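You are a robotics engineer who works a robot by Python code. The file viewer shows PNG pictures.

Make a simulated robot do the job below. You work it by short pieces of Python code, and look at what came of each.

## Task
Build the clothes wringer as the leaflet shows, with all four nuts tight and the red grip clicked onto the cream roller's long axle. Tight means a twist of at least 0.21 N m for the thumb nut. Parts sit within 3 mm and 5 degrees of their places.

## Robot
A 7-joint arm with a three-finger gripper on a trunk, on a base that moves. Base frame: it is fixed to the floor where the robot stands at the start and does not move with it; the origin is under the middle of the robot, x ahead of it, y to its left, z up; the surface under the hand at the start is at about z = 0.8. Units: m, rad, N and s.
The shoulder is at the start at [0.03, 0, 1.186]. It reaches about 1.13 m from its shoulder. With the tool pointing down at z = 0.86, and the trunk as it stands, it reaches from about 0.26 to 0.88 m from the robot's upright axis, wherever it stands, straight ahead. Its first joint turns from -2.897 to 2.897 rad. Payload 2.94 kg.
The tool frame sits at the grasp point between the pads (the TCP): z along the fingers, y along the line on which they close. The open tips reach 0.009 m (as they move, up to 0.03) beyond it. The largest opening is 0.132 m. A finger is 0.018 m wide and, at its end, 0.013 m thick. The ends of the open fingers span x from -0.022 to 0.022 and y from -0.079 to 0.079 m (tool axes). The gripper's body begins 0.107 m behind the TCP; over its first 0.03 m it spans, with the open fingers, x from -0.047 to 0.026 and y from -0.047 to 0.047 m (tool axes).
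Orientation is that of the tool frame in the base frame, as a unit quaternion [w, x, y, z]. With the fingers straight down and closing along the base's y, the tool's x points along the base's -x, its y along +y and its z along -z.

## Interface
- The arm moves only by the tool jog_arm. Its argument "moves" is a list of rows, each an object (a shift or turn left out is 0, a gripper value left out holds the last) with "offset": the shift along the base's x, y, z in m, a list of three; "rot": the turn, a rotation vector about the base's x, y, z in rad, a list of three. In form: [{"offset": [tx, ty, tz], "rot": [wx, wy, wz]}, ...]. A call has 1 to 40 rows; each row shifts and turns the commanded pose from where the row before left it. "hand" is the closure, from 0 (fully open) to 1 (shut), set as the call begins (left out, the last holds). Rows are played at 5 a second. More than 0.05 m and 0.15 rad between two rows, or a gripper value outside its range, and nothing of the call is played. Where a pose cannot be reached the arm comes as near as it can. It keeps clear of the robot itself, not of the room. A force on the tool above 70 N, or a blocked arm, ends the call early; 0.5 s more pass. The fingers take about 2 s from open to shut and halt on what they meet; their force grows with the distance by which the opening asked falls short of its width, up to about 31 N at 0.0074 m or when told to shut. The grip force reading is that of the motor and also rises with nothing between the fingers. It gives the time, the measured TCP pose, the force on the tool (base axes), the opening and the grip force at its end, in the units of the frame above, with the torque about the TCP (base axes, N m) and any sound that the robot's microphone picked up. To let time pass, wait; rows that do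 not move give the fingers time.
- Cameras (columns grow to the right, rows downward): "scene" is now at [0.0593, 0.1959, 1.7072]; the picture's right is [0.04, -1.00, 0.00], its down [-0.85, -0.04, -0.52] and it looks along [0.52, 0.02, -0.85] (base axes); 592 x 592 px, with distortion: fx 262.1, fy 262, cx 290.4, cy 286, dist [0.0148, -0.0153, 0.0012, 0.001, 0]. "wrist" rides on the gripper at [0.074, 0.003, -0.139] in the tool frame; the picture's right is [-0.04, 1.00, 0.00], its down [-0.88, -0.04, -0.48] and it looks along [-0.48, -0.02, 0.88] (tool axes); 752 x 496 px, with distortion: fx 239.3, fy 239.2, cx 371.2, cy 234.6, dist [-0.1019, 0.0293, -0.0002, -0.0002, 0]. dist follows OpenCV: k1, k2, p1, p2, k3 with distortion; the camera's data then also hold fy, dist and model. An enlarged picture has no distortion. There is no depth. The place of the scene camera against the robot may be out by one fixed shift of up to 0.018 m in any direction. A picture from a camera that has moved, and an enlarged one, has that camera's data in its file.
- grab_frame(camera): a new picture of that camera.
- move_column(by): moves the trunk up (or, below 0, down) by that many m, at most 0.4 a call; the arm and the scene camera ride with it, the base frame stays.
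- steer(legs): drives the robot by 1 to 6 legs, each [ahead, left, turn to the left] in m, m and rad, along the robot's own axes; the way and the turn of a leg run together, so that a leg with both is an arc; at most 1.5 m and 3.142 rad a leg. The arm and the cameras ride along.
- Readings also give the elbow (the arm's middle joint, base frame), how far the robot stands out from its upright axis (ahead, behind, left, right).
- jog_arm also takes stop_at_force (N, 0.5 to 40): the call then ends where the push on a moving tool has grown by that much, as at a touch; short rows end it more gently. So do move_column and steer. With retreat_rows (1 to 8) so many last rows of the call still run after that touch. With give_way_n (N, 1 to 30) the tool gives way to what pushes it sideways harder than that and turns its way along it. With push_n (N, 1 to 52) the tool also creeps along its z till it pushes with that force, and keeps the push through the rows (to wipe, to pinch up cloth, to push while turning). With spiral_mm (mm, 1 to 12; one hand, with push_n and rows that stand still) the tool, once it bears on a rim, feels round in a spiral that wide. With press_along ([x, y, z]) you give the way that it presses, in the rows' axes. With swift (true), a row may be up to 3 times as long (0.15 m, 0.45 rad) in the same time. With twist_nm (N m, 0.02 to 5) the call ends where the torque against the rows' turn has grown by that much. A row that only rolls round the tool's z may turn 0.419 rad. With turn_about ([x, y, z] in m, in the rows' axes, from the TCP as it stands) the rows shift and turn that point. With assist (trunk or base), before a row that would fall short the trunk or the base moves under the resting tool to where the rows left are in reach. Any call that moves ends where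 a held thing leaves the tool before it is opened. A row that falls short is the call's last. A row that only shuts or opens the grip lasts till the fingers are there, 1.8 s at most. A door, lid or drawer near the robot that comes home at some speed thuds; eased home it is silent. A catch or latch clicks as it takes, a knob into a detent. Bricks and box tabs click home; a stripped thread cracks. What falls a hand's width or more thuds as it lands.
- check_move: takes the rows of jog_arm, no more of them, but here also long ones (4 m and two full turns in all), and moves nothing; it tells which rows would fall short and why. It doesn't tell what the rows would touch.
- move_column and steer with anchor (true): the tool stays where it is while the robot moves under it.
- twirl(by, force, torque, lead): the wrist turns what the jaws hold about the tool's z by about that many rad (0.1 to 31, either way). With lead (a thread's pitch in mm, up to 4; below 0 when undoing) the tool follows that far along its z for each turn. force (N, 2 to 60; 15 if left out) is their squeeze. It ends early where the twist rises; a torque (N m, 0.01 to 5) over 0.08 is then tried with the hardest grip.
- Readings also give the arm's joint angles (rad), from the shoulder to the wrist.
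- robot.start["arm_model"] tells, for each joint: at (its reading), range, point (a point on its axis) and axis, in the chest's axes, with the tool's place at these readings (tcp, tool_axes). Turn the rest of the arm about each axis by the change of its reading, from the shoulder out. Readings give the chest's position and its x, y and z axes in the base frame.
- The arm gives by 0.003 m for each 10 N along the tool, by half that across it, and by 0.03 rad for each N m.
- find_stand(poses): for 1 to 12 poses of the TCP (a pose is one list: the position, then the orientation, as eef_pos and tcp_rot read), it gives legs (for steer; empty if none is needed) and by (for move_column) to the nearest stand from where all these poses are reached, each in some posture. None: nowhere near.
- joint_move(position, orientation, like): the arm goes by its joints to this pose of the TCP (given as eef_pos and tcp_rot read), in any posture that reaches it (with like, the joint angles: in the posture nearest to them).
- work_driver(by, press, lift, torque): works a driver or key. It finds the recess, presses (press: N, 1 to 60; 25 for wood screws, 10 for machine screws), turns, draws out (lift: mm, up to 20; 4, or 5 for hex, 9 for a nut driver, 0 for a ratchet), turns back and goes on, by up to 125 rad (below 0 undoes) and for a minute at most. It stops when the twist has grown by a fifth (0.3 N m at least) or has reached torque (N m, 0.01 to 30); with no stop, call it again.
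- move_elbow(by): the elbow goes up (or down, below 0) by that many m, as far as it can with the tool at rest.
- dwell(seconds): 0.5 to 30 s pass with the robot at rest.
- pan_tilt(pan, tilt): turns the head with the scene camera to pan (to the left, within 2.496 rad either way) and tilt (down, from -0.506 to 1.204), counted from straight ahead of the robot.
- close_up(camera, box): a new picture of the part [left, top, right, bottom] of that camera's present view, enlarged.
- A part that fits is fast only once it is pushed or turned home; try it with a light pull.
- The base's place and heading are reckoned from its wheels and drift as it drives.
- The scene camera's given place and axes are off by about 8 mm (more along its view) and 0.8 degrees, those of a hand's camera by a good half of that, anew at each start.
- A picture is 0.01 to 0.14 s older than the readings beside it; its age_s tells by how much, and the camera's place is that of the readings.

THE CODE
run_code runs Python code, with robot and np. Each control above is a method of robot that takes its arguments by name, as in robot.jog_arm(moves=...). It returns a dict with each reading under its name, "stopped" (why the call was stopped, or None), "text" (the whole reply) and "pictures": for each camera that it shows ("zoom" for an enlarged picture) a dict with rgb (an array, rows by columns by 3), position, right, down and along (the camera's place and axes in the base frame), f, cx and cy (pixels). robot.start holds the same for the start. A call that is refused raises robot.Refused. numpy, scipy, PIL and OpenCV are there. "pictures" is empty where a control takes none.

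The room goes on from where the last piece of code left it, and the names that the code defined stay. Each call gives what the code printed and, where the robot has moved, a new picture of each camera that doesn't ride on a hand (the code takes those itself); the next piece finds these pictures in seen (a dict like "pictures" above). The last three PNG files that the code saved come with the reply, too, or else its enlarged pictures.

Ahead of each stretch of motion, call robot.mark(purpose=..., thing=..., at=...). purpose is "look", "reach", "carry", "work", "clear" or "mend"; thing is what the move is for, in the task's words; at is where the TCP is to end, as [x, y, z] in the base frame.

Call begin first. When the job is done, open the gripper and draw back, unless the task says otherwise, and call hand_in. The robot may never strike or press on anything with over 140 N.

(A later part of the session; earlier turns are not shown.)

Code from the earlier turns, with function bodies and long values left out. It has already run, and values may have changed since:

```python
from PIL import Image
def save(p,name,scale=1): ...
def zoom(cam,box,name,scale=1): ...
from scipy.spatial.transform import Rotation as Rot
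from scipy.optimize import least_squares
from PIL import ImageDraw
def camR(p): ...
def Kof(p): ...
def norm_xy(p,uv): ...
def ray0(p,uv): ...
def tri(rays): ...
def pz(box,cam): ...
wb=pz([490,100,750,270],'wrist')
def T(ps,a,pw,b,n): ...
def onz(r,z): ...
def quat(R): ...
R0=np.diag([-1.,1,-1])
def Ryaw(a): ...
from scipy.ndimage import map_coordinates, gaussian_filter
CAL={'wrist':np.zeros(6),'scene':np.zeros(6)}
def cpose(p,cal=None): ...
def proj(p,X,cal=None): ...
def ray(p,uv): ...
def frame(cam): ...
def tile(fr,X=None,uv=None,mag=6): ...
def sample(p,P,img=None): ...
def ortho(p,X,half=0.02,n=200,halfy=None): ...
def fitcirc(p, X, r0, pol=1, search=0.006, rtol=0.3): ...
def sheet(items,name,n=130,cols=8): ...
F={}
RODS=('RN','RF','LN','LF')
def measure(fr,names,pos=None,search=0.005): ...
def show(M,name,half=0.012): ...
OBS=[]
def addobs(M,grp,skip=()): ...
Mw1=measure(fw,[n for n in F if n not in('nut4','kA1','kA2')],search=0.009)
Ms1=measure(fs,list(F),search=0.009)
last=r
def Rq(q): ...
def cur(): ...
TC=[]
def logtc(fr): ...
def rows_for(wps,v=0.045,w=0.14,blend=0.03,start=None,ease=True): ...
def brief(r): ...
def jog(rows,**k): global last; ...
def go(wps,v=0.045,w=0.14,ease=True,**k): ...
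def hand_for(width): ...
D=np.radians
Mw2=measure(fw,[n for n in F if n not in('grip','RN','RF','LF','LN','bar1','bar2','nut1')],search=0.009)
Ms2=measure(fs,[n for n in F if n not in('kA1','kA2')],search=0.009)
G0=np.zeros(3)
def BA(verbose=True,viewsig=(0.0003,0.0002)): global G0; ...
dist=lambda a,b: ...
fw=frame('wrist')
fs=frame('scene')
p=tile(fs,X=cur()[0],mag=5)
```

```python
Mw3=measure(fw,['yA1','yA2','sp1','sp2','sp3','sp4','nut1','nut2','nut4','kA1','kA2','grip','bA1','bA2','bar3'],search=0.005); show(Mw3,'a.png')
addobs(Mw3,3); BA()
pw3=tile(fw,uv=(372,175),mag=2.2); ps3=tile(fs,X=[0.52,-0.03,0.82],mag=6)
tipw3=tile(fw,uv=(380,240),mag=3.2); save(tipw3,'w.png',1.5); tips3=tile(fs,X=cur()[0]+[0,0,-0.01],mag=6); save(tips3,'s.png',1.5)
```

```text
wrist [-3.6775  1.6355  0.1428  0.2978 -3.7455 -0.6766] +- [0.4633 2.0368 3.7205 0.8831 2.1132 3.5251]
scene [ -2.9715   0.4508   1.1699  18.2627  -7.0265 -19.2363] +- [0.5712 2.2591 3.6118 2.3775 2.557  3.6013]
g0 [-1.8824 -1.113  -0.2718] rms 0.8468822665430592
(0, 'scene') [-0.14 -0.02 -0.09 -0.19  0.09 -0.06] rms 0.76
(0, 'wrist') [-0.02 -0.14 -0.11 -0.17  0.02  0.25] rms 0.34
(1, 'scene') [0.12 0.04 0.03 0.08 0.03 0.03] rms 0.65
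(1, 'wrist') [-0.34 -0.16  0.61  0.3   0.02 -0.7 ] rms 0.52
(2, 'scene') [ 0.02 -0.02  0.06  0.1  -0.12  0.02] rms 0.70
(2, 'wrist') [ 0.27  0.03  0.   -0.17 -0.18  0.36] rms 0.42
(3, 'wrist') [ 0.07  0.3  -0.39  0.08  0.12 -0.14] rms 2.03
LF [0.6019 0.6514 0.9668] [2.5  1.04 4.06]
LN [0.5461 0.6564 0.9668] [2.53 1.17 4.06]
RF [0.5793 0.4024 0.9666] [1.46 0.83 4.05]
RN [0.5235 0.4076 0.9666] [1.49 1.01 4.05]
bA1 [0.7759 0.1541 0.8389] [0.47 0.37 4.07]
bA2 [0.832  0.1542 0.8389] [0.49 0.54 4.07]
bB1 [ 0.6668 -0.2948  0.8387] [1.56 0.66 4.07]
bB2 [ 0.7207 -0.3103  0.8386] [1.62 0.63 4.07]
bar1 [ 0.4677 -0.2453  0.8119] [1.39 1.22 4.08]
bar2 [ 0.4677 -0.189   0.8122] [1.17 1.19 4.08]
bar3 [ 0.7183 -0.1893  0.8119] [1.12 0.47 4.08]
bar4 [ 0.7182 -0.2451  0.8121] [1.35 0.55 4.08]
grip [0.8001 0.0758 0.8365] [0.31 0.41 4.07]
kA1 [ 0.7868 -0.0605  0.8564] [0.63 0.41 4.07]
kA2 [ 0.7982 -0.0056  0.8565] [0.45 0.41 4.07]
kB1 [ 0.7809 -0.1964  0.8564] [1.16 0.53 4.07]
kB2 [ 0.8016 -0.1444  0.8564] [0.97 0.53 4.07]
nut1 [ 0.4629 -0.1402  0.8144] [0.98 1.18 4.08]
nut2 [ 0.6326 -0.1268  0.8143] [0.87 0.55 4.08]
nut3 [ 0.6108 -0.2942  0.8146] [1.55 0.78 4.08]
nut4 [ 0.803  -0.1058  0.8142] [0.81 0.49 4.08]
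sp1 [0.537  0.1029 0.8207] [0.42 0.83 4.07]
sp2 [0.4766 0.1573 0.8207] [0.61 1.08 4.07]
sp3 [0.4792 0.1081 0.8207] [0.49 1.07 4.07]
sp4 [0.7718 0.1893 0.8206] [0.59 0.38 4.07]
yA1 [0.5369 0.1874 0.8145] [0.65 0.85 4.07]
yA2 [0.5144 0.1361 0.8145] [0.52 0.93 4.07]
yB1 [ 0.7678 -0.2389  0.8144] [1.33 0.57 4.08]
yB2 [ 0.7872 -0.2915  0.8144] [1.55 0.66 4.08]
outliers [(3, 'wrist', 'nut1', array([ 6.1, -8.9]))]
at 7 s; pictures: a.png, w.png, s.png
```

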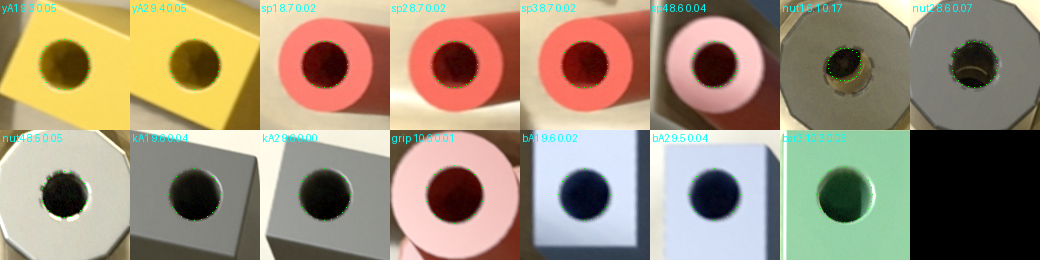

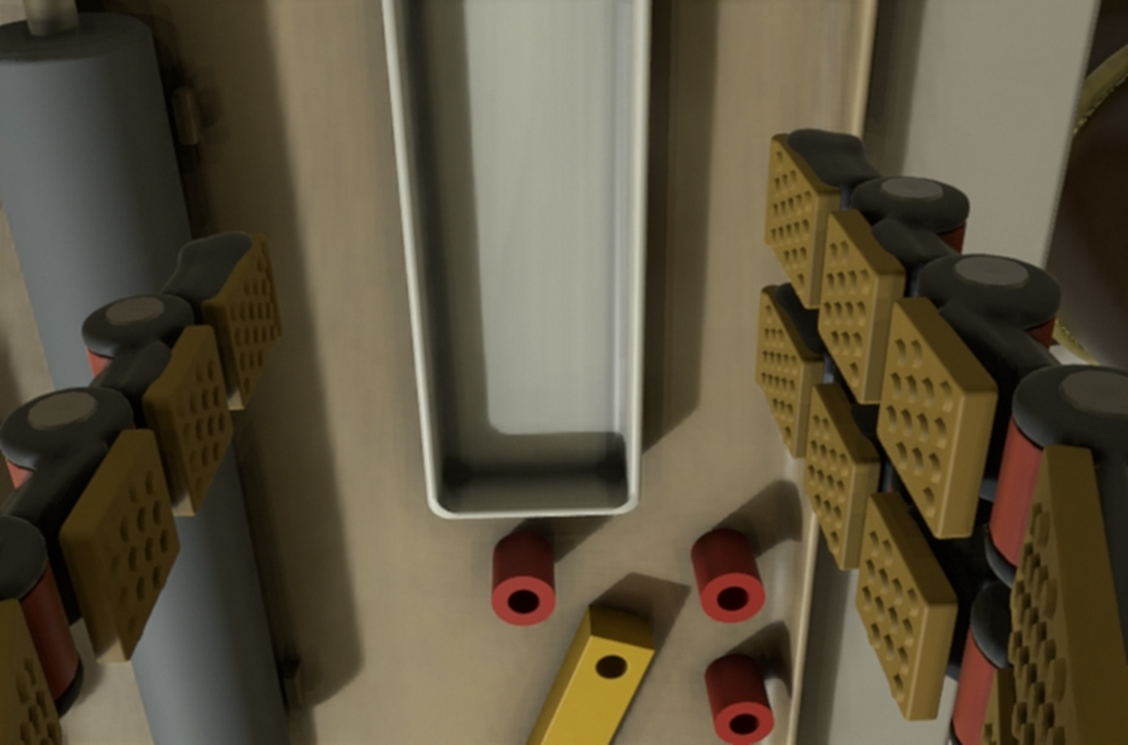

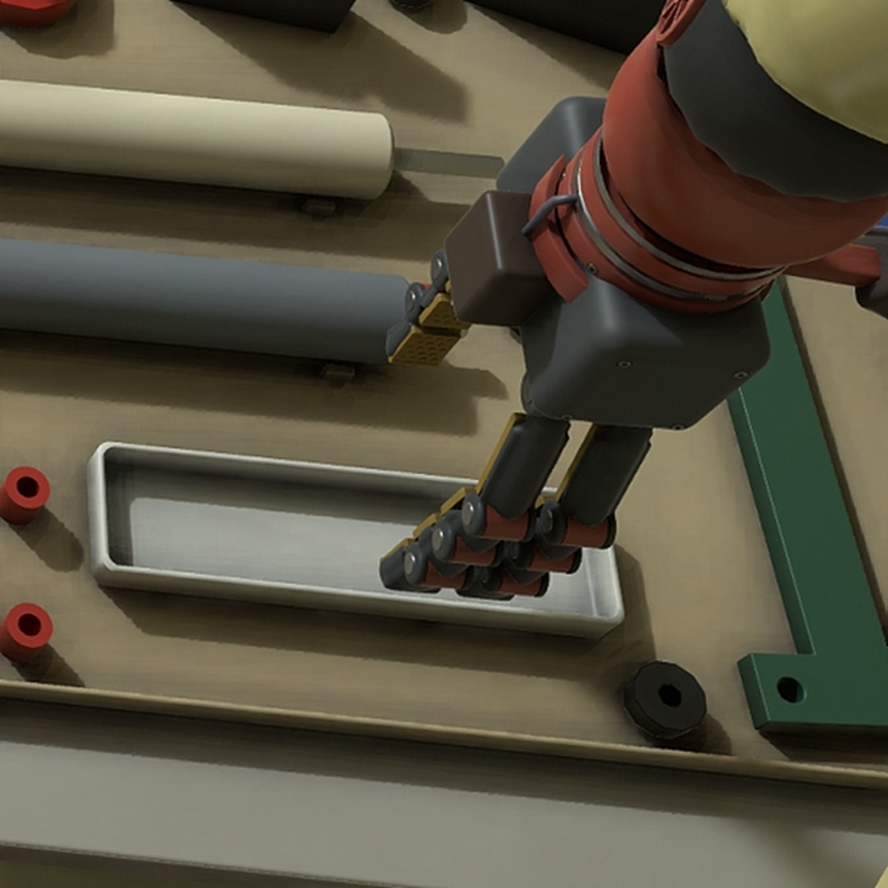

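```python
OBS[:]=[o for o in OBS if not(o['g']==3 and o['n']=='nut1')]
BA(False)
RTC=Rot.from_matrix(np.array([a for a,b in TC])).mean().as_matrix(); tTC=np.mean([b for a,b in TC],0); print(RTC,tTC)
def toolpose(fr):
    R=camR(fr)@RTC.T; return np.array(fr['position'])-R@tTC,R
def rayT(p,uv):
    P,R=toolpose(p); o,d=ray(p,uv); return R.T@(o-P),R.T@d
def onplane(r,ax,val): o,d=r; return o+d*(val-o[ax])/d[ax]
for uv,s in [((268,237),-1),((281,333),-1),((772,137),1),((766,243),1),((761,289),1),((756,380),1),((818,202),1),((808,305),1)]:
    print(uv,onplane(rayT(tipw3,np.array(uv)/1.5),1,s*0.0397))
print('tip by two cameras',[toolpose(fw)[1].T@(tri([ray(tipw3,np.array(a)/1.5),ray(tips3,np.array(b)/1.5)])[0]-toolpose(fw)[0]) for a,b in [((268,237),(440,365)),((281,333),(393,363))]])
def gridimg(p,X,hx,hy,yaw=0,res=0.0003,step=0.01,gain=True):
    # top-down picture at height X[2]; up = +x', left = +y'
    a=np.arange(hx,-hx-1e-9,-res); b=np.arange(hy,-hy-1e-9,-res); ex=np.array([np.cos(yaw),np.sin(yaw),0]); ey=np.array([-np.sin(yaw),np.cos(yaw),0])
    o=sample(p,np.array(X)+a[:,None,None]*ex+b[None,:,None]*ey)
    if gain: o=255*np.clip(o/max(np.percentile(o,99.5),40),0,1)**0.8
    im=Image.fromarray(o.astype(np.uint8)); d=ImageDraw.Draw(im)
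    for u in np.arange(-np.floor(hx/step),np.floor(hx/step)+1)*step:
        for v in np.arange(-np.floor(hy/step),np.floor(hy/step)+1)*step:
            y,x=(hx-u)/res,(hy-v)/res; c=(255,0,255) if abs(u)<1e-6 or abs(v)<1e-6 else (0,255,255)
            d.line([x-1,y,x+1,y],fill=c); d.line([x,y-1,x,y+1],fill=c)
    return im
def vstack(ims,name):
    im=Image.new('RGB',(max(i.width for i in ims),sum(i.height for i in ims))); y=0
    for i in ims: im.paste(i,(0,y)); y+=i.height
    im.save(name)
def hstack(ims,name=None):
    im=Image.new('RGB',(sum(i.width for i in ims),max(i.height for i in ims))); x=0
    for i in ims: im.paste(i,(x,0)); x+=i.width
    if name: im.save(name)
    return im
def wframe():
    C=np.mean([F[n] for n in RODS],0); ey=F['LN']+F['LF']-F['RN']-F['RF']; return C,np.arctan2(-ey[0],ey[1])
WC,WY=wframe(); print(WC,np.degrees(WY),[dist(a,b) for a,b in [('RN','RF'),('LN','LF'),('RN','LN'),('RF','LF')]])
pb=tile(fs,X=np.r_[WC[:2],0.81],mag=6)
vstack([gridimg(pw3,[0.521,-0.029,0.821],0.04,0.12,D(-3.8),res=0.00025),gridimg(ps3,[0.521,-0.029,0.821],0.04,0.12,D(-3.8),res=0.00025)],'a.png')
vstack([gridimg(pb,np.r_[WC[:2],0.808],0.07,0.16,WY),gridimg(wb,np.r_[WC[:2]+G0[:2],0.808],0.07,0.16,WY)],'b.png')
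```

```text
wrist [-3.1444  1.669  -0.9937  0.0876 -3.532  -0.7161] +- [0.4664 2.0835 3.8076 0.8956 2.1097 3.5208]
scene [ -3.7075   0.0073   0.0923  19.0454  -7.6454 -18.9773] +- [0.5761 2.3074 3.6979 2.4184 2.5572 3.5888]
g0 [-2.1926 -1.0536 -0.3605] rms 0.5531874493706052
outliers []
[[-0.0427 -0.8785 -0.4759]
 [ 0.9991 -0.0374 -0.0206]
 [ 0.0003 -0.4763  0.8793]] [ 0.0739  0.003  -0.1382]
(268, 237) [ 0.0095 -0.0397  0.0267]
(281, 333) [-0.007  -0.0397  0.0251]
(772, 137) [0.0229 0.0397 0.0265]
(766, 243) [0.0057 0.0397 0.0254]
(761, 289) [-0.003   0.0397  0.0267]
(756, 380) [-0.0197  0.0397  0.0256]
(818, 202) [ 0.0237  0.0397 -0.0028]
(808, 305) [ 0.0087  0.0397 -0.0027]
tip by two cameras [array([ 0.0098, -0.0398,  0.0257]), array([-0.0077, -0.0398,  0.0267])]
[0.5624 0.5289 0.9669] -5.111874374096711 [np.float64(55.95533554413929), np.float64(56.00800706984546), np.float64(249.69280709959352), np.float64(249.7744212683313)]
at 7 s; pictures: a.png, b.png
```

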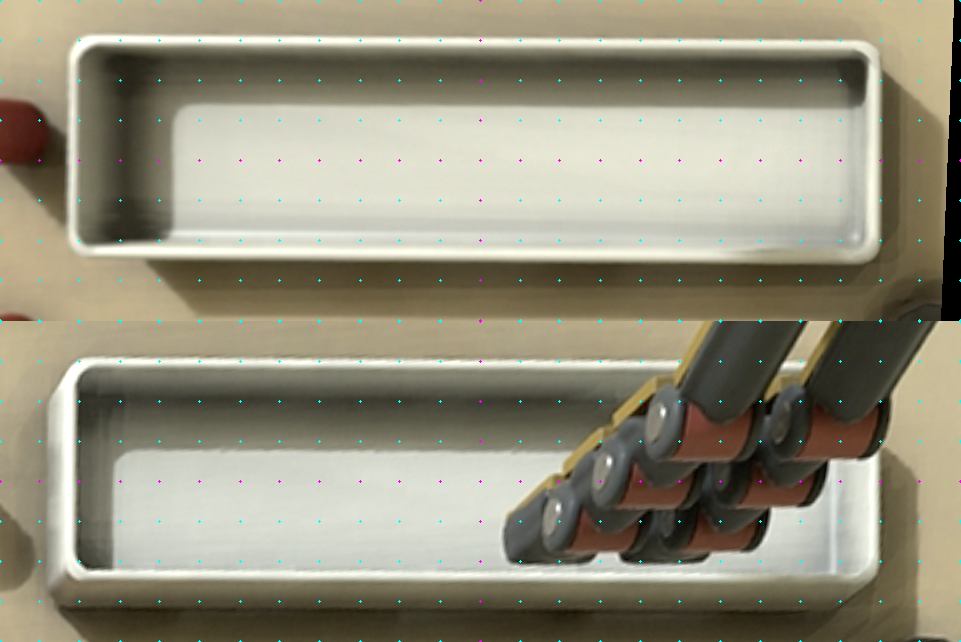

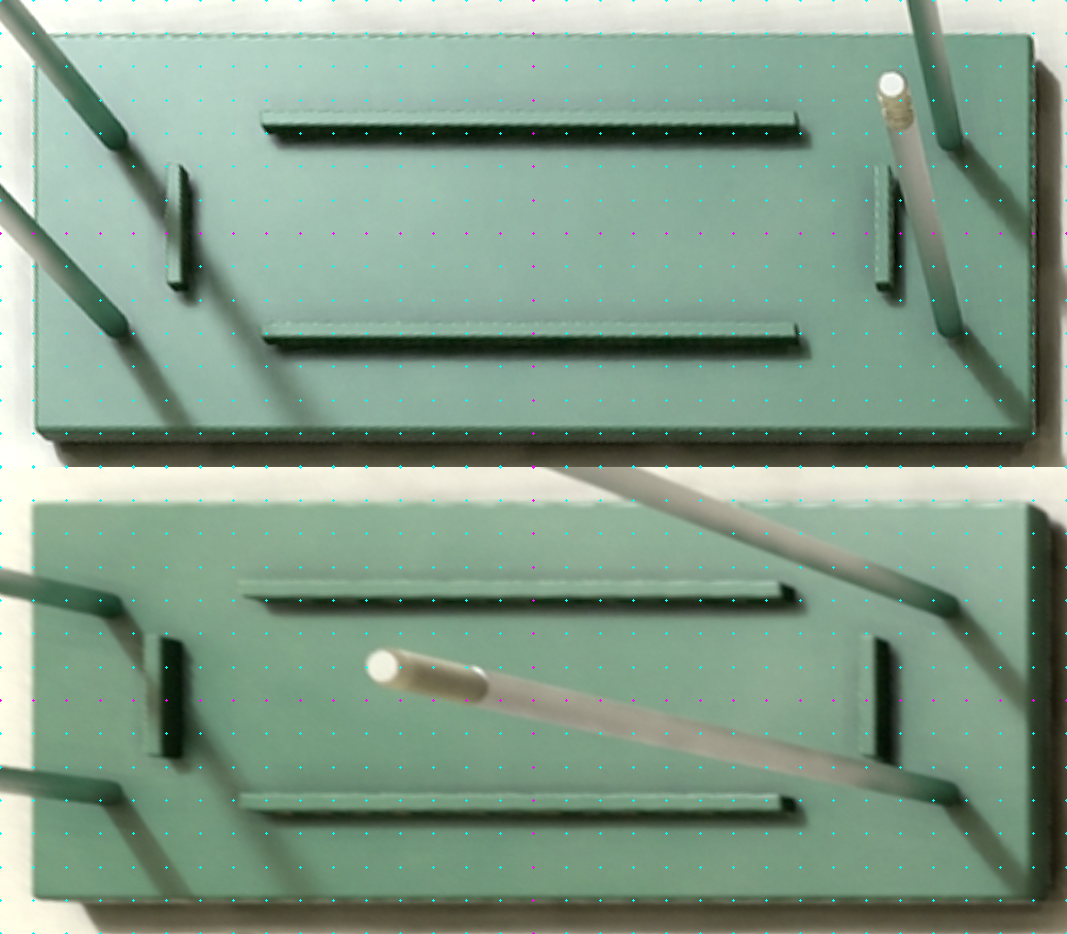

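```python
def snap():
    global fw,RTC,tTC,CURP
    fw=frame('wrist'); P=np.array(last['eef_pos'],float); R=Rq(last['tcp_rot'])
    TC.append((R.T@camR(fw),R.T@(fw['position']-P)))
    RTC=Rot.from_matrix(np.array([a for a,b in TC])).mean().as_matrix(); tTC=np.mean([b for a,b in TC],0)
    CURP=toolpose(fw); return CURP
CURP=toolpose(fw)
def cur(): return CURP
def rpy(R): return np.round(Rot.from_matrix(R@R0.T).as_euler('xyz',degrees=True),2)
def brief(r):
    P,R=snap()
    extra=[l for l in r['text'].split('\n') if not l.startswith(('clock','eef_pos','tcp_rot','contact_force','moment','grip_width','grasp_force','joint','elbow','trunk travel','robot x','stands out','chest','head pan'))]
    print('t=%.1f'%r['clock'],'P',P,'rpy',rpy(R),'F',r['contact_force'],'M',r['moment'],'w',r['grip_width'],'g',r['grasp_force'],'stop:',r['stopped'],extra)
Z={'offset':[0,0,0]}
def grip(width,n=1): return jog([Z]*n,hand=hand_for(width))
robot.mark(purpose='reach',thing='drip pan',at=[0.5238,-0.0277,0.840])
go([([0.5238,-0.0277,0.840],Ryaw(D(85.7)))],v=0.03)
save(fw,'w.png')
```

```text
t=8.4 P [ 0.5207 -0.0283  0.8403] rpy [ 0.13  0.06 85.62] F [0.9, 0.0, -1.1] M [-0.02, 0.01, 0.0] w 0.0794 g 0.0 stop: None []
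at 8 s; pictures: scene, w.png
```

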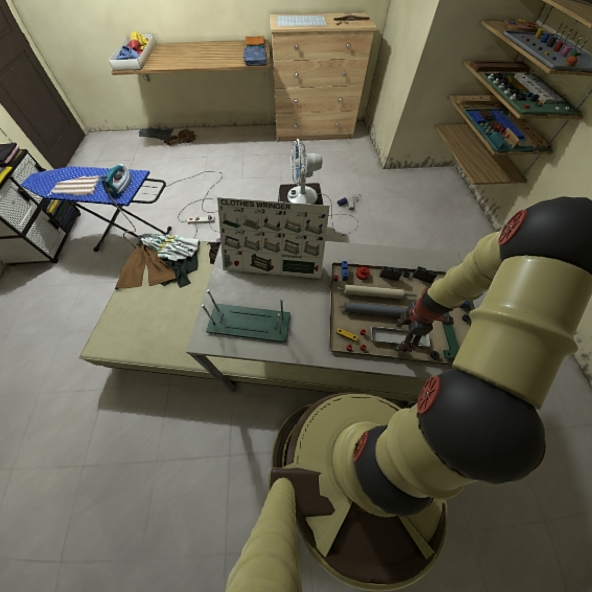

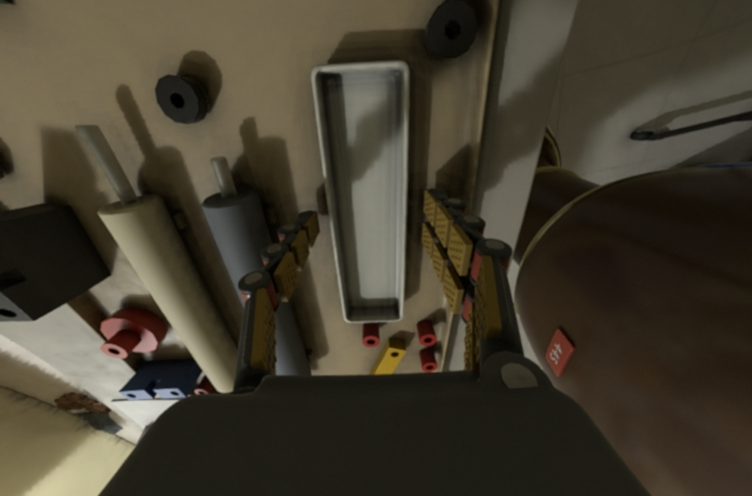

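```python
print(toolpose(pw3)[0],toolpose(Mw2['sp1']['p'])[0],toolpose(Mw1['sp1']['p'])[0]); print(last['text'])
f2=frame('wrist'); print(toolpose(f2)[0],f2['age_s'],fw['age_s'])
Mw4=measure(fw,['sp1','sp2','sp3','nut2','kA2','grip','bA1','bA2','yA2'],search=0.004); show(Mw4,'a.png')
addobs(Mw4,4); BA(False)
```

```text
[ 0.5248 -0.0281  0.9195] [0.5573 0.0987 1.0635] [0.6057 0.2565 1.1421]
clock: 8.4
eef_pos: [0.5222, -0.0274, 0.8403]
tcp_rot: [-0.001, -0.68, 0.733, 0.001]
contact_force: [0.9, 0.0, -1.1]
moment: [-0.02, 0.01, 0.0]
grip_width: 0.0794
grasp_force: 0.0
joint angles: [0.506, 0.286, 0.679, 1.881, 0.0, 0.291, -2.002]
elbow: [0.3801, 0.0518, 1.4931]
joints allow a turn about the tool's z of: [4.887, -0.873]
trunk travel left (down, up): [-0.25, 0.29]
robot x, y, heading: [0.1126, 0.1785, 0.0]
stands out: [0.473, 0.301, 0.272, 0.305]
chest position: [0.115, 0.1802, 1.1847]
chest axes: [[1.0, 0.0002, -0.0037], [-0.0002, 1.0, 0.0008], [0.0037, -0.0008, 1.0]]
head pan, tilt: [0.042, 1.018]
[ 0.5207 -0.0283  0.8403] 0.025 0.025
wrist [-2.8302  2.7049 -1.7501 -0.7741 -3.5552 -1.0313] +- [0.4457 2.1599 3.9304 0.8886 2.1178 3.5467]
scene [ -3.9112  -0.8438  -0.5676  20.4228  -7.6692 -19.3154] +- [0.5598 2.3818 3.8178 2.4465 2.565  3.5777]
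g0 [-2.4399 -0.9564 -0.2706] rms 0.573050359573365
outliers []
at 8 s; pictures: a.png
```

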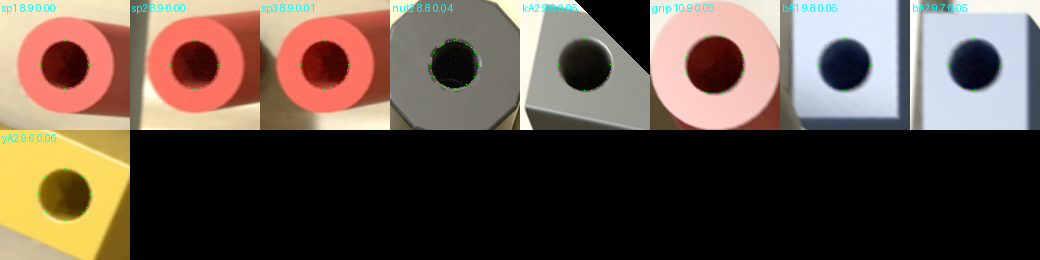

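```python
LOG=[]
def jog(rows,**k):
    global last
    P0,Rr0=cur(); last=robot.jog_arm(moves=rows,**k); brief(last)
    cmd=P0+np.sum([r.get('offset',[0,0,0]) for r in rows],0)
    LOG.append(dict(P0=P0,cmd=cmd,P=cur()[0],read=np.array(last['eef_pos']),stop=last['stopped'],q=last['joint angles'],chest=last['chest position']))
    if last['stopped'] is None: print('   err mm',np.round((cur()[0]-cmd)*1e3,1))
    return last
jog([{'offset':[0.003,0.0004,0]},Z,Z,Z],hand=hand_for(0.047))
pw=tile(fw,uv=(372,190),mag=1.7); save(pw,'w.png')
```

```text
t=9.3 P [ 0.5247 -0.0274  0.8412] rpy [ 0.17 -0.02 85.78] F [0.0, 0.6, 0.7] M [-0.01, -0.01, -0.05] w 0.0557 g 14.9 stop: None ['mean force: [0.28, -0.24, -0.03]']
   err mm [1.  0.5 0.9]
at 9 s; pictures: scene, w.png
```

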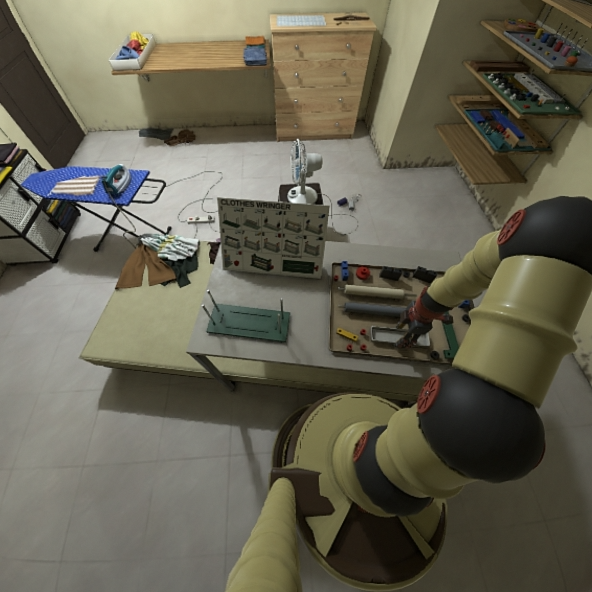

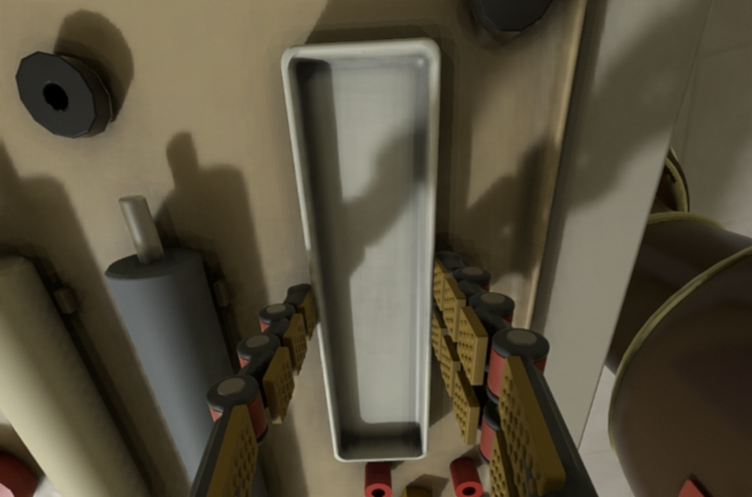

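```python
WC,WY=wframe(); P,R=cur()
robot.mark(purpose='carry',thing='drip pan',at=[float(WC[0]),float(WC[1]),0.848])
go([(P+[0,0,0.05],None,0.03),([0.535,0.12,1.02],None),([WC[0],WC[1]-0.03,1.03],Ryaw(WY+np.pi/2)),([WC[0],WC[1],0.99],None)])
save(fw,'w.png'); print(last['text'])
```

```text
t=13.9 P [0.5637 0.5287 0.9882] rpy [-0.17  0.15 84.54] F [0.3, -0.4, -0.3] M [0.0, -0.01, -0.03] w 0.0558 g 25.2 stop: None []
   err mm [ 1.8  0.5 -1.8]
clock: 13.9
eef_pos: [0.5645, 0.5286, 0.9875]
tcp_rot: [0.001, -0.673, 0.74, -0.002]
contact_force: [0.3, -0.4, -0.3]
moment: [0.0, -0.01, -0.03]
grip_width: 0.0558
grasp_force: 25.2
joint angles: [-0.689, 0.258, 0.464, 1.696, -0.005, 0.717, -0.782]
elbow: [0.3244, 0.3322, 1.539]
joints allow a turn about the tool's z of: [3.665, -2.094]
trunk travel left (down, up): [-0.25, 0.29]
robot x, y, heading: [0.1126, 0.1786, 0.0]
stands out: [0.518, 0.301, 0.413, 0.27]
chest position: [0.1149, 0.1848, 1.1844]
chest axes: [[1.0, 0.0002, -0.0037], [-0.0002, 1.0, -0.0035], [0.0037, 0.0035, 1.0]]
head pan, tilt: [0.042, 1.018]
at 14 s; pictures: scene, w.png
```

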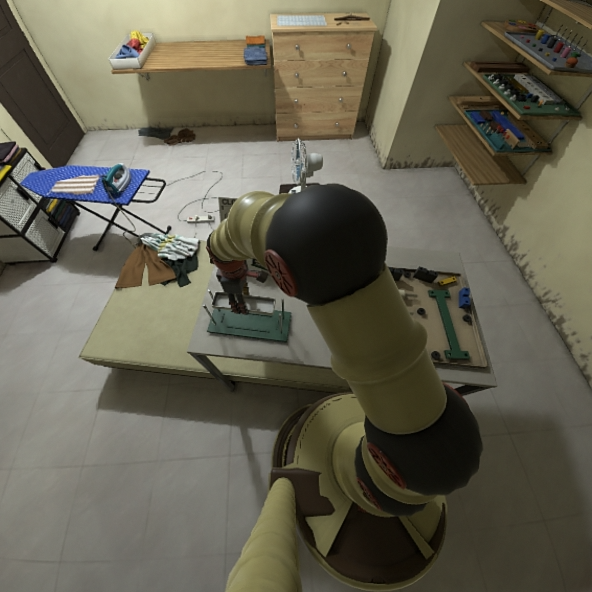

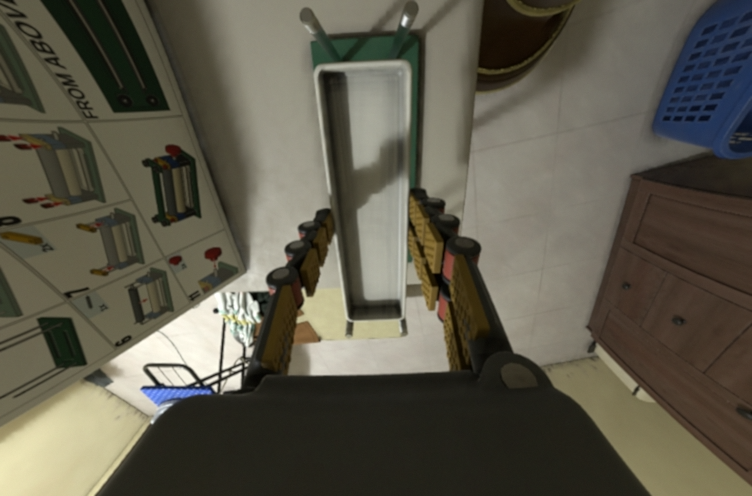

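```python
Mw5=measure(fw,RODS,search=0.004)
sheet([(n+' %.1f %.2f'%(c['r']*2e3,c['res']),c['p'],c['X'],c['r'],0.007) for n,c in Mw5.items()],'a.png',n=250)
print({n:(c['X']-F[n])*1e3 for n,c in Mw5.items()})
pw=tile(fw,uv=(372,190),mag=1.7); P,R=cur()
gridimg(pw,P+[0,0,0.8205-0.8412],0.04,0.12,D(rpy(R)[2]-90),res=0.00025).save('b.png')
```

```text
{'RN': array([-3.419, -1.14 ,  0.   ]), 'RF': array([-3.8169, -3.2475,  0.    ]), 'LN': array([-3.7197, -3.9072,  0.    ]), 'LF': array([-3.452 , -3.3827,  0.    ])}
at 14 s; pictures: a.png, b.png
```

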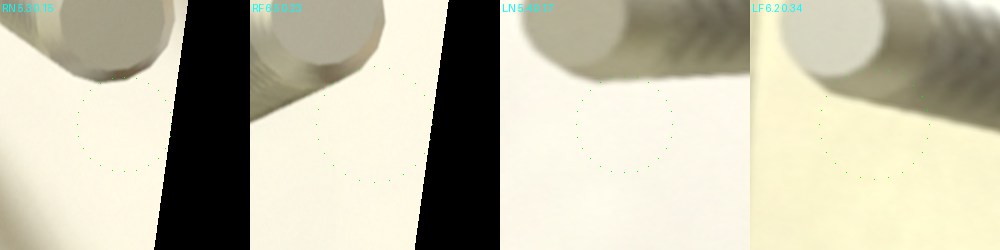

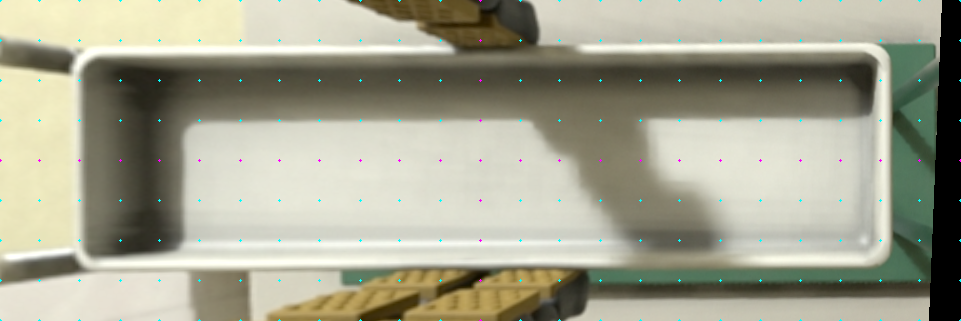

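```python
def fitabs(p,X,r0,search=0.004,rtol=0.12):
    X=np.array(X,float); g=gaussian_filter(np.asarray(p['rgb'],np.float32),(1.0,1.0,0))
    th=np.linspace(0,2*np.pi,48,endpoint=False); U=np.c_[np.cos(th),np.sin(th),0*th]
    s=np.arange(-search,search+1e-9,0.00015); C=np.stack(np.meshgrid(s,s,indexing='ij'),-1).reshape(-1,2); C=np.c_[C,np.zeros(len(C))]+X
    a=sample(p,C[:,None]+U[None]*r0*1.1,g); b=sample(p,C[:,None]+U[None]*r0*0.88,g); c=sample(p,C[:,None]+U[None]*r0*0.5,g)
    d=np.minimum(np.linalg.norm(a-b,axis=-1),25); flat=np.minimum(np.linalg.norm(b-c,axis=-1),25)+np.linalg.norm(c-c.mean(1,keepdims=True),axis=-1)
    X=C[np.argmax(d.mean(1)-flat.mean(1))]; r=r0
    for it in range(2):
        rr=np.linspace(r*(1-rtol),r*(1+rtol),41); v=sample(p,X+U[:,None]*rr[None,:,None],g)
        dv=gaussian_filter(np.linalg.norm(np.gradient(v,axis=1),axis=-1),(0,2)); k=dv.argmax(1); ok=(k>0)&(k<40)
        if ok.sum()<10: break
        E=(X+U*rr[k][:,None])[ok]
        f=least_squares(lambda q:np.r_[(np.hypot(E[:,0]-q[0],E[:,1]-q[1])-q[2])*1e3,[(q[2]-r0)*1e3]*8],[X[0],X[1],r],loss='cauchy',f_scale=0.08,x_scale=1e-3)
        X=np.r_[f.x[:2],X[2]]; r=f.x[2]
    return dict(X=X,r=r,res=float(np.median(np.abs(f.fun))) if ok.sum()>=10 else 9,n=int(ok.sum()),uv=proj(p,X)[0],p=p)
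Mw5={n:fitabs(c['p'],F[n],0.003,0.005) for n,c in Mw5.items()}
ex1={n:fitabs(Mw1[n]['p'],F[n],0.003,0.006) for n in RODS}
sheet([(n+' %.1f %.2f'%(c['r']*2e3,c['res']),c['p'],c['X'],c['r'],0.007) for n,c in list(Mw5.items())+list(ex1.items())],'a.png',n=200,cols=4)
print({n:(c['X']-F[n])*1e3 for n,c in Mw5.items()})
```

```text
{'RN': array([ 2.5919, -0.4323,  0.    ]), 'RF': array([ 2.5376, -0.3452,  0.    ]), 'LN': array([ 2.4965, -1.0012,  0.    ]), 'LF': array([ 2.2487, -0.9027,  0.    ])}
at 14 s; pictures: a.png
```

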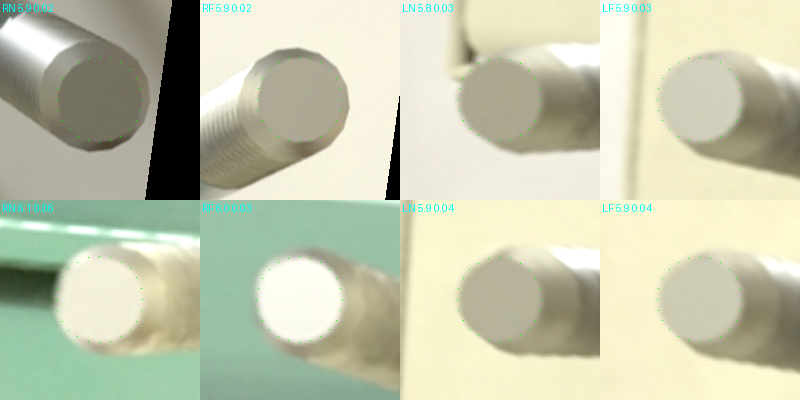

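```python
addobs(Mw5,5); addobs({n:ex1[n] for n in('LN','LF')},1); BA()
WC,WY=wframe(); print(WC,np.degrees(WY),[round(dist(a,b),2) for a,b in [('RN','RF'),('LN','LF'),('RN','LN'),('RF','LF')]])
for uv,s in [((268,237),-1),((281,333),-1),((772,137),1),((766,243),1),((761,289),1),((756,380),1)]:
    print(uv,onplane(rayT(tipw3,np.array(uv)/1.5),1,s*0.0397))
print(tTC,np.std([b for a,b in TC],0))
P,R=cur(); fs=frame('scene'); ps=tile(fs,X=P,mag=6)
vstack([gridimg(pw,P+[0,0,0.8205-0.8412],0.04,0.12,D(rpy(R)[2]-90),res=0.00025),gridimg(ps,P+[0,0,0.8205-0.8412],0.04,0.12,D(rpy(R)[2]-90),res=0.00025)],'b.png')
```

```text
wrist [-2.764   0.3479  2.1913  0.039  -2.6063 -0.8454] +- [0.4336 0.446  0.6676 0.2288 1.896  3.501 ]
scene [ -3.8657   1.7791   3.1837  17.9411  -8.9971 -18.2684] +- [0.5501 0.5367 0.6466 0.475  2.1317 3.4253]
g0 [-1.7041 -1.5902 -0.2838] rms 0.5674873853845672
(0, 'scene') [-0.15 -0.04 -0.11 -0.2   0.09 -0.14] rms 0.76
(0, 'wrist') [-0.04 -0.21 -0.1  -0.18  0.04  0.33] rms 0.35
(1, 'scene') [0.12 0.05 0.04 0.09 0.02 0.07] rms 0.63
(1, 'wrist') [-0.39 -0.35  0.71  0.28  0.06 -0.45] rms 0.48
(2, 'scene') [ 0.03 -0.01  0.07  0.1  -0.12  0.06] rms 0.67
(2, 'wrist') [ 0.26  0.12  0.19 -0.06 -0.63  0.28] rms 0.36
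(3, 'wrist') [-0.03  0.16 -0.22  0.58 -0.17 -0.34] rms 0.35
(4, 'wrist') [ 0.24  0.3  -0.59 -0.75  0.43  0.19] rms 0.79
(5, 'wrist') [-0.08 -0.03  0.09  0.02  0.1  -0.11] rms 0.26
LF [0.6035 0.6502 0.9677] [0.34 0.36 3.98]
LN [0.5478 0.6554 0.9676] [0.34 0.35 3.98]
RF [0.5804 0.4018 0.9674] [0.24 0.25 3.98]
RN [0.5247 0.407  0.9675] [0.24 0.24 3.98]
bA1 [0.7758 0.1532 0.84  ] [0.29 0.3  3.98]
bA2 [0.8319 0.1532 0.84  ] [0.31 0.33 3.98]
bB1 [ 0.6659 -0.2947  0.8398] [0.48 0.39 3.99]
bB2 [ 0.7196 -0.3103  0.8397] [0.49 0.41 3.99]
bar1 [ 0.4672 -0.2448  0.8133] [0.44 0.33 3.99]
bar2 [ 0.4673 -0.1886  0.8135] [0.41 0.31 3.99]
bar3 [ 0.7174 -0.1893  0.8133] [0.43 0.35 3.99]
bar4 [ 0.7172 -0.2451  0.8134] [0.46 0.38 3.99]
grip [0.7998 0.075  0.8376] [0.31 0.31 3.98]
kA1 [ 0.786  -0.0609  0.8577] [0.39 0.33 3.99]
kA2 [ 0.7976 -0.0062  0.8577] [0.35 0.32 3.98]
kB1 [ 0.7799 -0.1967  0.8576] [0.45 0.39 3.99]
kB2 [ 0.8007 -0.1447  0.8576] [0.45 0.39 3.99]
nut1 [ 0.4626 -0.1399  0.8157] [0.38 0.29 3.99]
nut2 [ 0.632  -0.1267  0.8157] [0.37 0.28 3.99]
nut3 [ 0.6099 -0.2939  0.8159] [0.47 0.37 3.99]
nut4 [ 0.8021 -0.1062  0.8156] [0.43 0.35 3.99]
sp1 [0.5372 0.1026 0.8219] [0.26 0.22 3.98]
sp2 [0.4771 0.1571 0.8218] [0.25 0.22 3.98]
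sp3 [0.4796 0.108  0.8219] [0.27 0.22 3.98]
sp4 [0.7719 0.1884 0.8216] [0.29 0.3  3.98]
yA1 [0.5374 0.187  0.8156] [0.25 0.22 3.98]
yA2 [0.5148 0.1359 0.8157] [0.26 0.22 3.98]
yB1 [ 0.7668 -0.2391  0.8156] [0.47 0.4  3.99]
yB2 [ 0.786  -0.2916  0.8156] [0.5  0.43 3.99]
outliers []
[0.5641 0.5286 0.9675] -5.304698642410791 [np.float64(55.96), np.float64(55.89), np.float64(249.51), np.float64(249.5)]
(268, 237) [ 0.0091 -0.0397  0.0267]
(281, 333) [-0.0074 -0.0397  0.0249]
(772, 137) [0.0229 0.0397 0.0245]
(766, 243) [0.0058 0.0397 0.0238]
(761, 289) [-0.003   0.0397  0.0252]
(756, 380) [-0.0198  0.0397  0.0244]
[ 0.0743  0.0035 -0.1385] [0.0006 0.001  0.0005]
at 14 s; pictures: b.png
```

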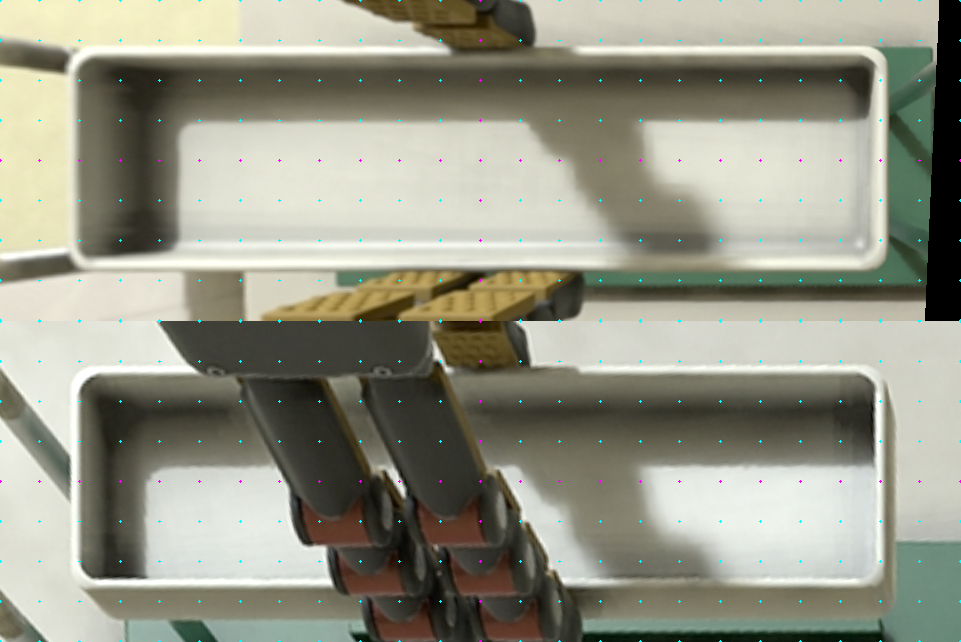

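```python
def W(x,y,z): return np.array([WC[0]+x*np.cos(WY)-y*np.sin(WY),WC[1]+x*np.sin(WY)+y*np.cos(WY),z])
def toW(X): d=np.array(X)[:2]-WC[:2]; return np.array([d[0]*np.cos(WY)+d[1]*np.sin(WY),-d[0]*np.sin(WY)+d[1]*np.cos(WY),X[2]])
go([(W(-0.0005,-0.0005,0.859),Ryaw(WY+np.pi/2))],v=0.035)
P,R=cur(); print(toW(P)); pw=tile(fw,uv=(372,190),mag=1.7); fs=frame('scene'); ps=tile(fs,X=P,mag=6)
vstack([gridimg(pw,W(0,0,0.8155),0.045,0.14,WY,res=0.00028),gridimg(ps,W(0,0,0.8155),0.045,0.14,WY,res=0.00028),gridimg(ps,W(0,0,P[2]-0.0207),0.045,0.14,WY,res=0.00028)],'b.png')
```

```text
t=15.3 P [0.5632 0.5291 0.8594] rpy [-0.03 -0.24 84.89] F [-0.4, 0.4, -0.5] M [-0.02, 0.03, 0.02] w 0.0558 g 25.3 stop: None []
   err mm [-0.3  1.   0.4]
[-0.0009  0.0005  0.8594]
at 15 s; pictures: scene, b.png
```

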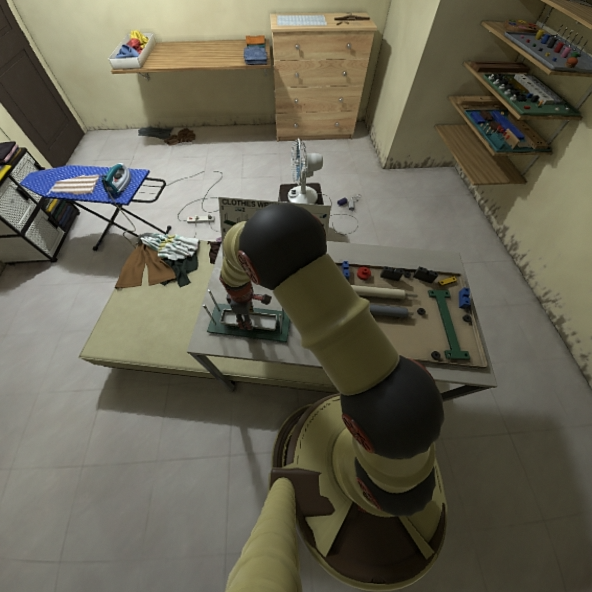

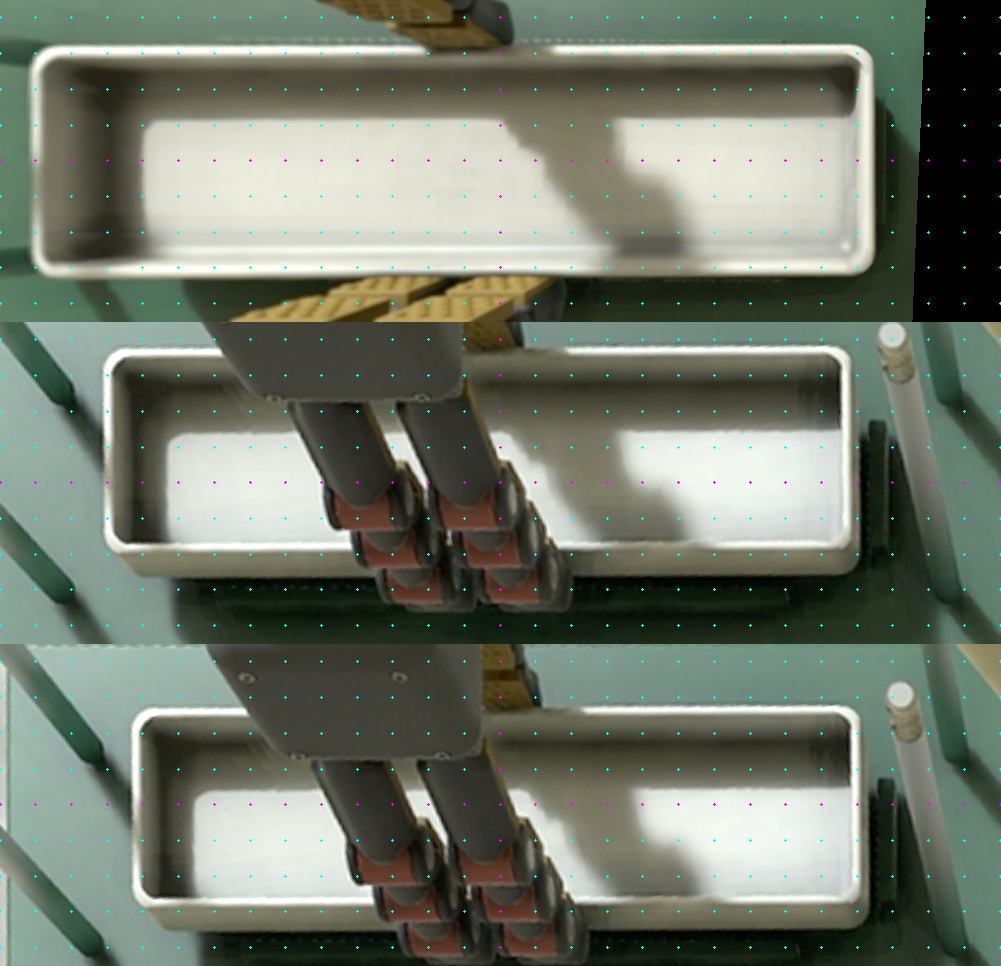

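```python
P,R=cur()
go([(P+[0,-0.001,-0.004],None,0.004),(P+[0,-0.001,-0.016],None,0.003)],ease=False,stop_at_force=3)
print(toW(cur()[0]))
```

```text
t=16.9 P [0.5632 0.5285 0.8488] rpy [-0.02 -0.15 84.59] F [0.6, 0.3, -0.2] M [-0.01, -0.02, -0.06] w 0.0558 g 25.3 stop: stopped in row 5: the force on the tool changed by as much as was asked; the commanded pose now lies on the row's line, as far along as the tool got ["stopped in row 5: the force on the tool changed by as much as was asked; the commanded pose now lies on the row's line, as far along as the tool got"]
[-0.0009 -0.0002  0.8488]
at 17 s; pictures: scene
```

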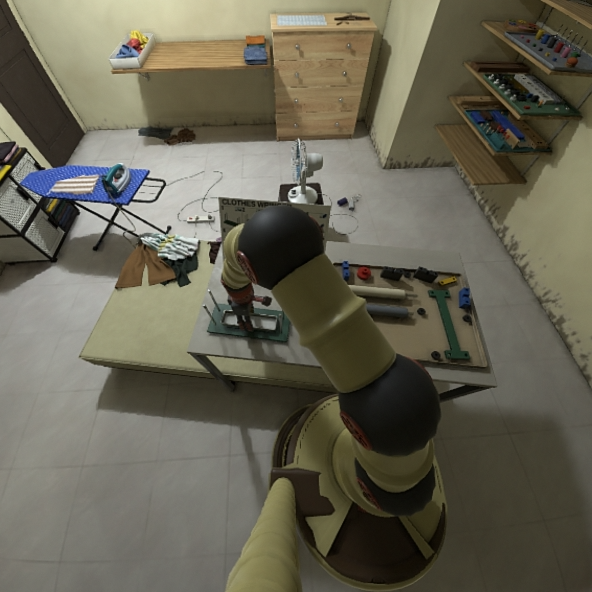

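```python
def pair(a,b,near):
    c=(F[a]+F[b])/2; d=F[b]-F[a]; th=np.arctan2(d[1],d[0]); th+=np.pi*np.round((near-th)/np.pi); return c,th
P,R=cur(); c,th=pair('kA1','kA2',D(80)); print(c,np.degrees(th))
robot.mark(purpose='clear',thing='drip pan',at=[float(P[0]),float(P[1]),1.0])
jog([Z],hand=hand_for(0.070))
robot.mark(purpose='reach',thing='black block',at=[float(c[0]),float(c[1]),0.872])
go([([P[0],P[1],1.0],None),([0.58,0.38,1.035],None),([0.66,0.15,1.0],None),([c[0],c[1],0.925],Ryaw(th))])
fs=frame('scene'); ps=tile(fs,X=W(0,0,0.82),mag=6); save(fw,'w.png')
gridimg(ps,W(0,0,0.828),0.07,0.16,WY).save('b.png')
```

```text
[ 0.7918 -0.0335  0.8577] 78.06919489894892
t=17.6 P [0.5615 0.5276 0.8504] rpy [ 0.01  0.05 84.63] F [-0.5, 0.9, 0.0] M [0.02, -0.02, -0.01] w 0.07 g 0.0 stop: None ['mean force: [0.6, -0.17, -0.21]']
   err mm [-1.6 -0.9  1.6]
t=22.6 P [ 0.793  -0.0346  0.9251] rpy [ 0.19 -0.25 78.43] F [0.4, -0.3, -0.1] M [0.0, -0.02, 0.01] w 0.07 g 0.0 stop: None []
   err mm [ 1.2 -1.1  0.1]
at 23 s; pictures: scene, w.png, b.png
```

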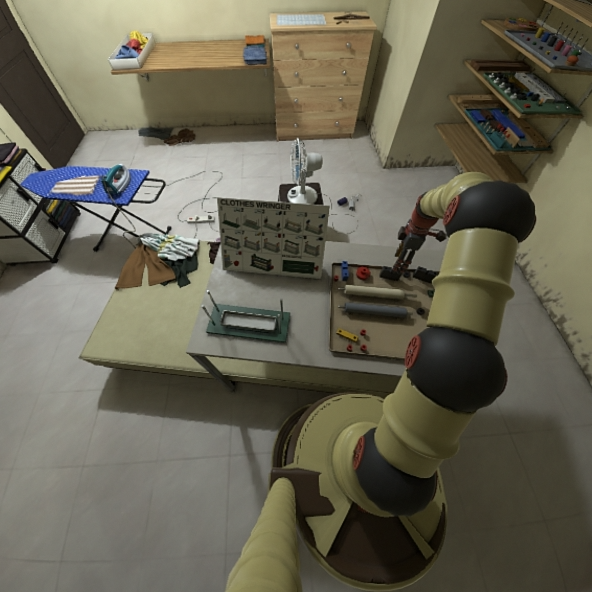

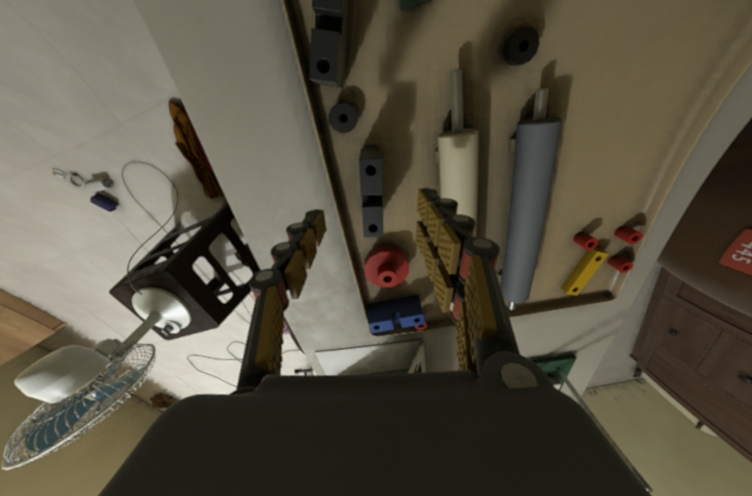

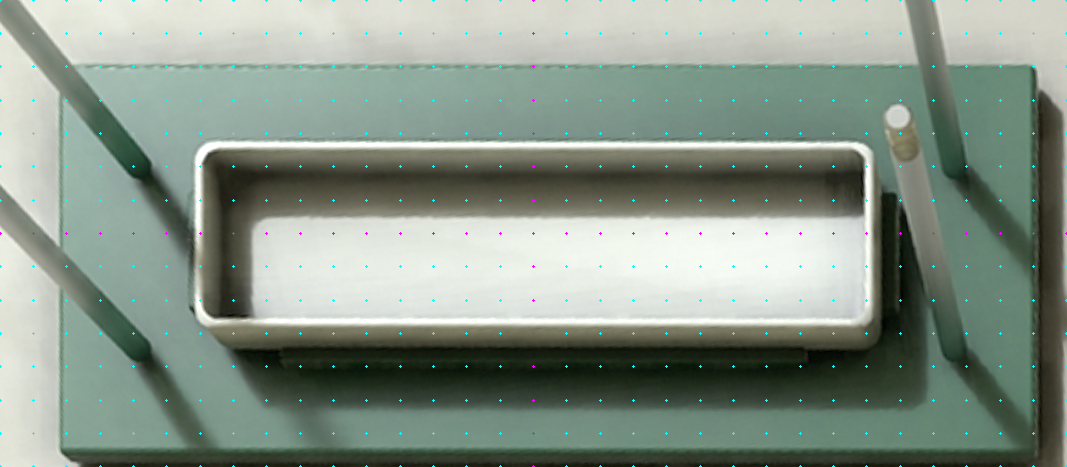

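```python
def localize(M,sig=(0.001,0.001)):
    ns=list(M); p0=M[ns[0]]['p']; cam=p0['cam']
    def res(v):
        e=[]
        for n in ns:
            p=M[n]['p']; R,t=cpose(p,CAL[cam]+v); Y=R.T@(F[n]-t); e.append((Y[:2]/Y[2]-norm_xy(p,M[n]['uv'])[0])*Y[2]/0.00012)
        return np.concatenate(e+[v[:3]/sig[0],v[3:]/sig[1]])
    f=least_squares(res,np.zeros(6),x_scale=1e-3,loss='soft_l1',f_scale=2); R=camR(p0); P,_=toolpose(p0)
    dP=R@f.x[3:]+np.cross(R@f.x[:3],P-p0['position'])
    print('pose correction at TCP mm',np.round(dP*1e3,2),'rot mrad',np.round(R@f.x[:3]*1e3,2),'rms',np.round(np.sqrt(np.mean(f.fun[:2*len(ns)]**2)),2))
    return dP
M=measure(fw,['kA1','kA2','kB2','nut4','nut2','grip','bA1','bA2','sp1','sp2','sp3','yA1','yA2'],search=0.003); show(M,'a.png'); localize(M)
print('reading - camera pose',(np.array(last['eef_pos'])-cur()[0])*1e3)
addobs(M,6); BA(False,viewsig=(0.0005,0.0005))
```

```text
pose correction at TCP mm [ 0.13  0.42 -0.65] rot mrad [ 1.2   0.64 -0.13] rms 2.04
reading - camera pose [-0.4543  0.4168  0.0148]
wrist [-3.0693  0.0108  2.4996  0.03   -3.0532 -0.2812] +- [0.5105 0.6168 0.9325 0.4268 1.9309 3.5016]
scene [ -3.7249   2.4393   3.5004  17.483   -8.6069 -17.5485] +- [0.6522 0.7463 0.9333 0.7964 2.1912 3.4923]
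g0 [-1.6529 -1.7539 -0.2001] rms 0.6186314669479274
outliers []
at 23 s; pictures: a.png
```

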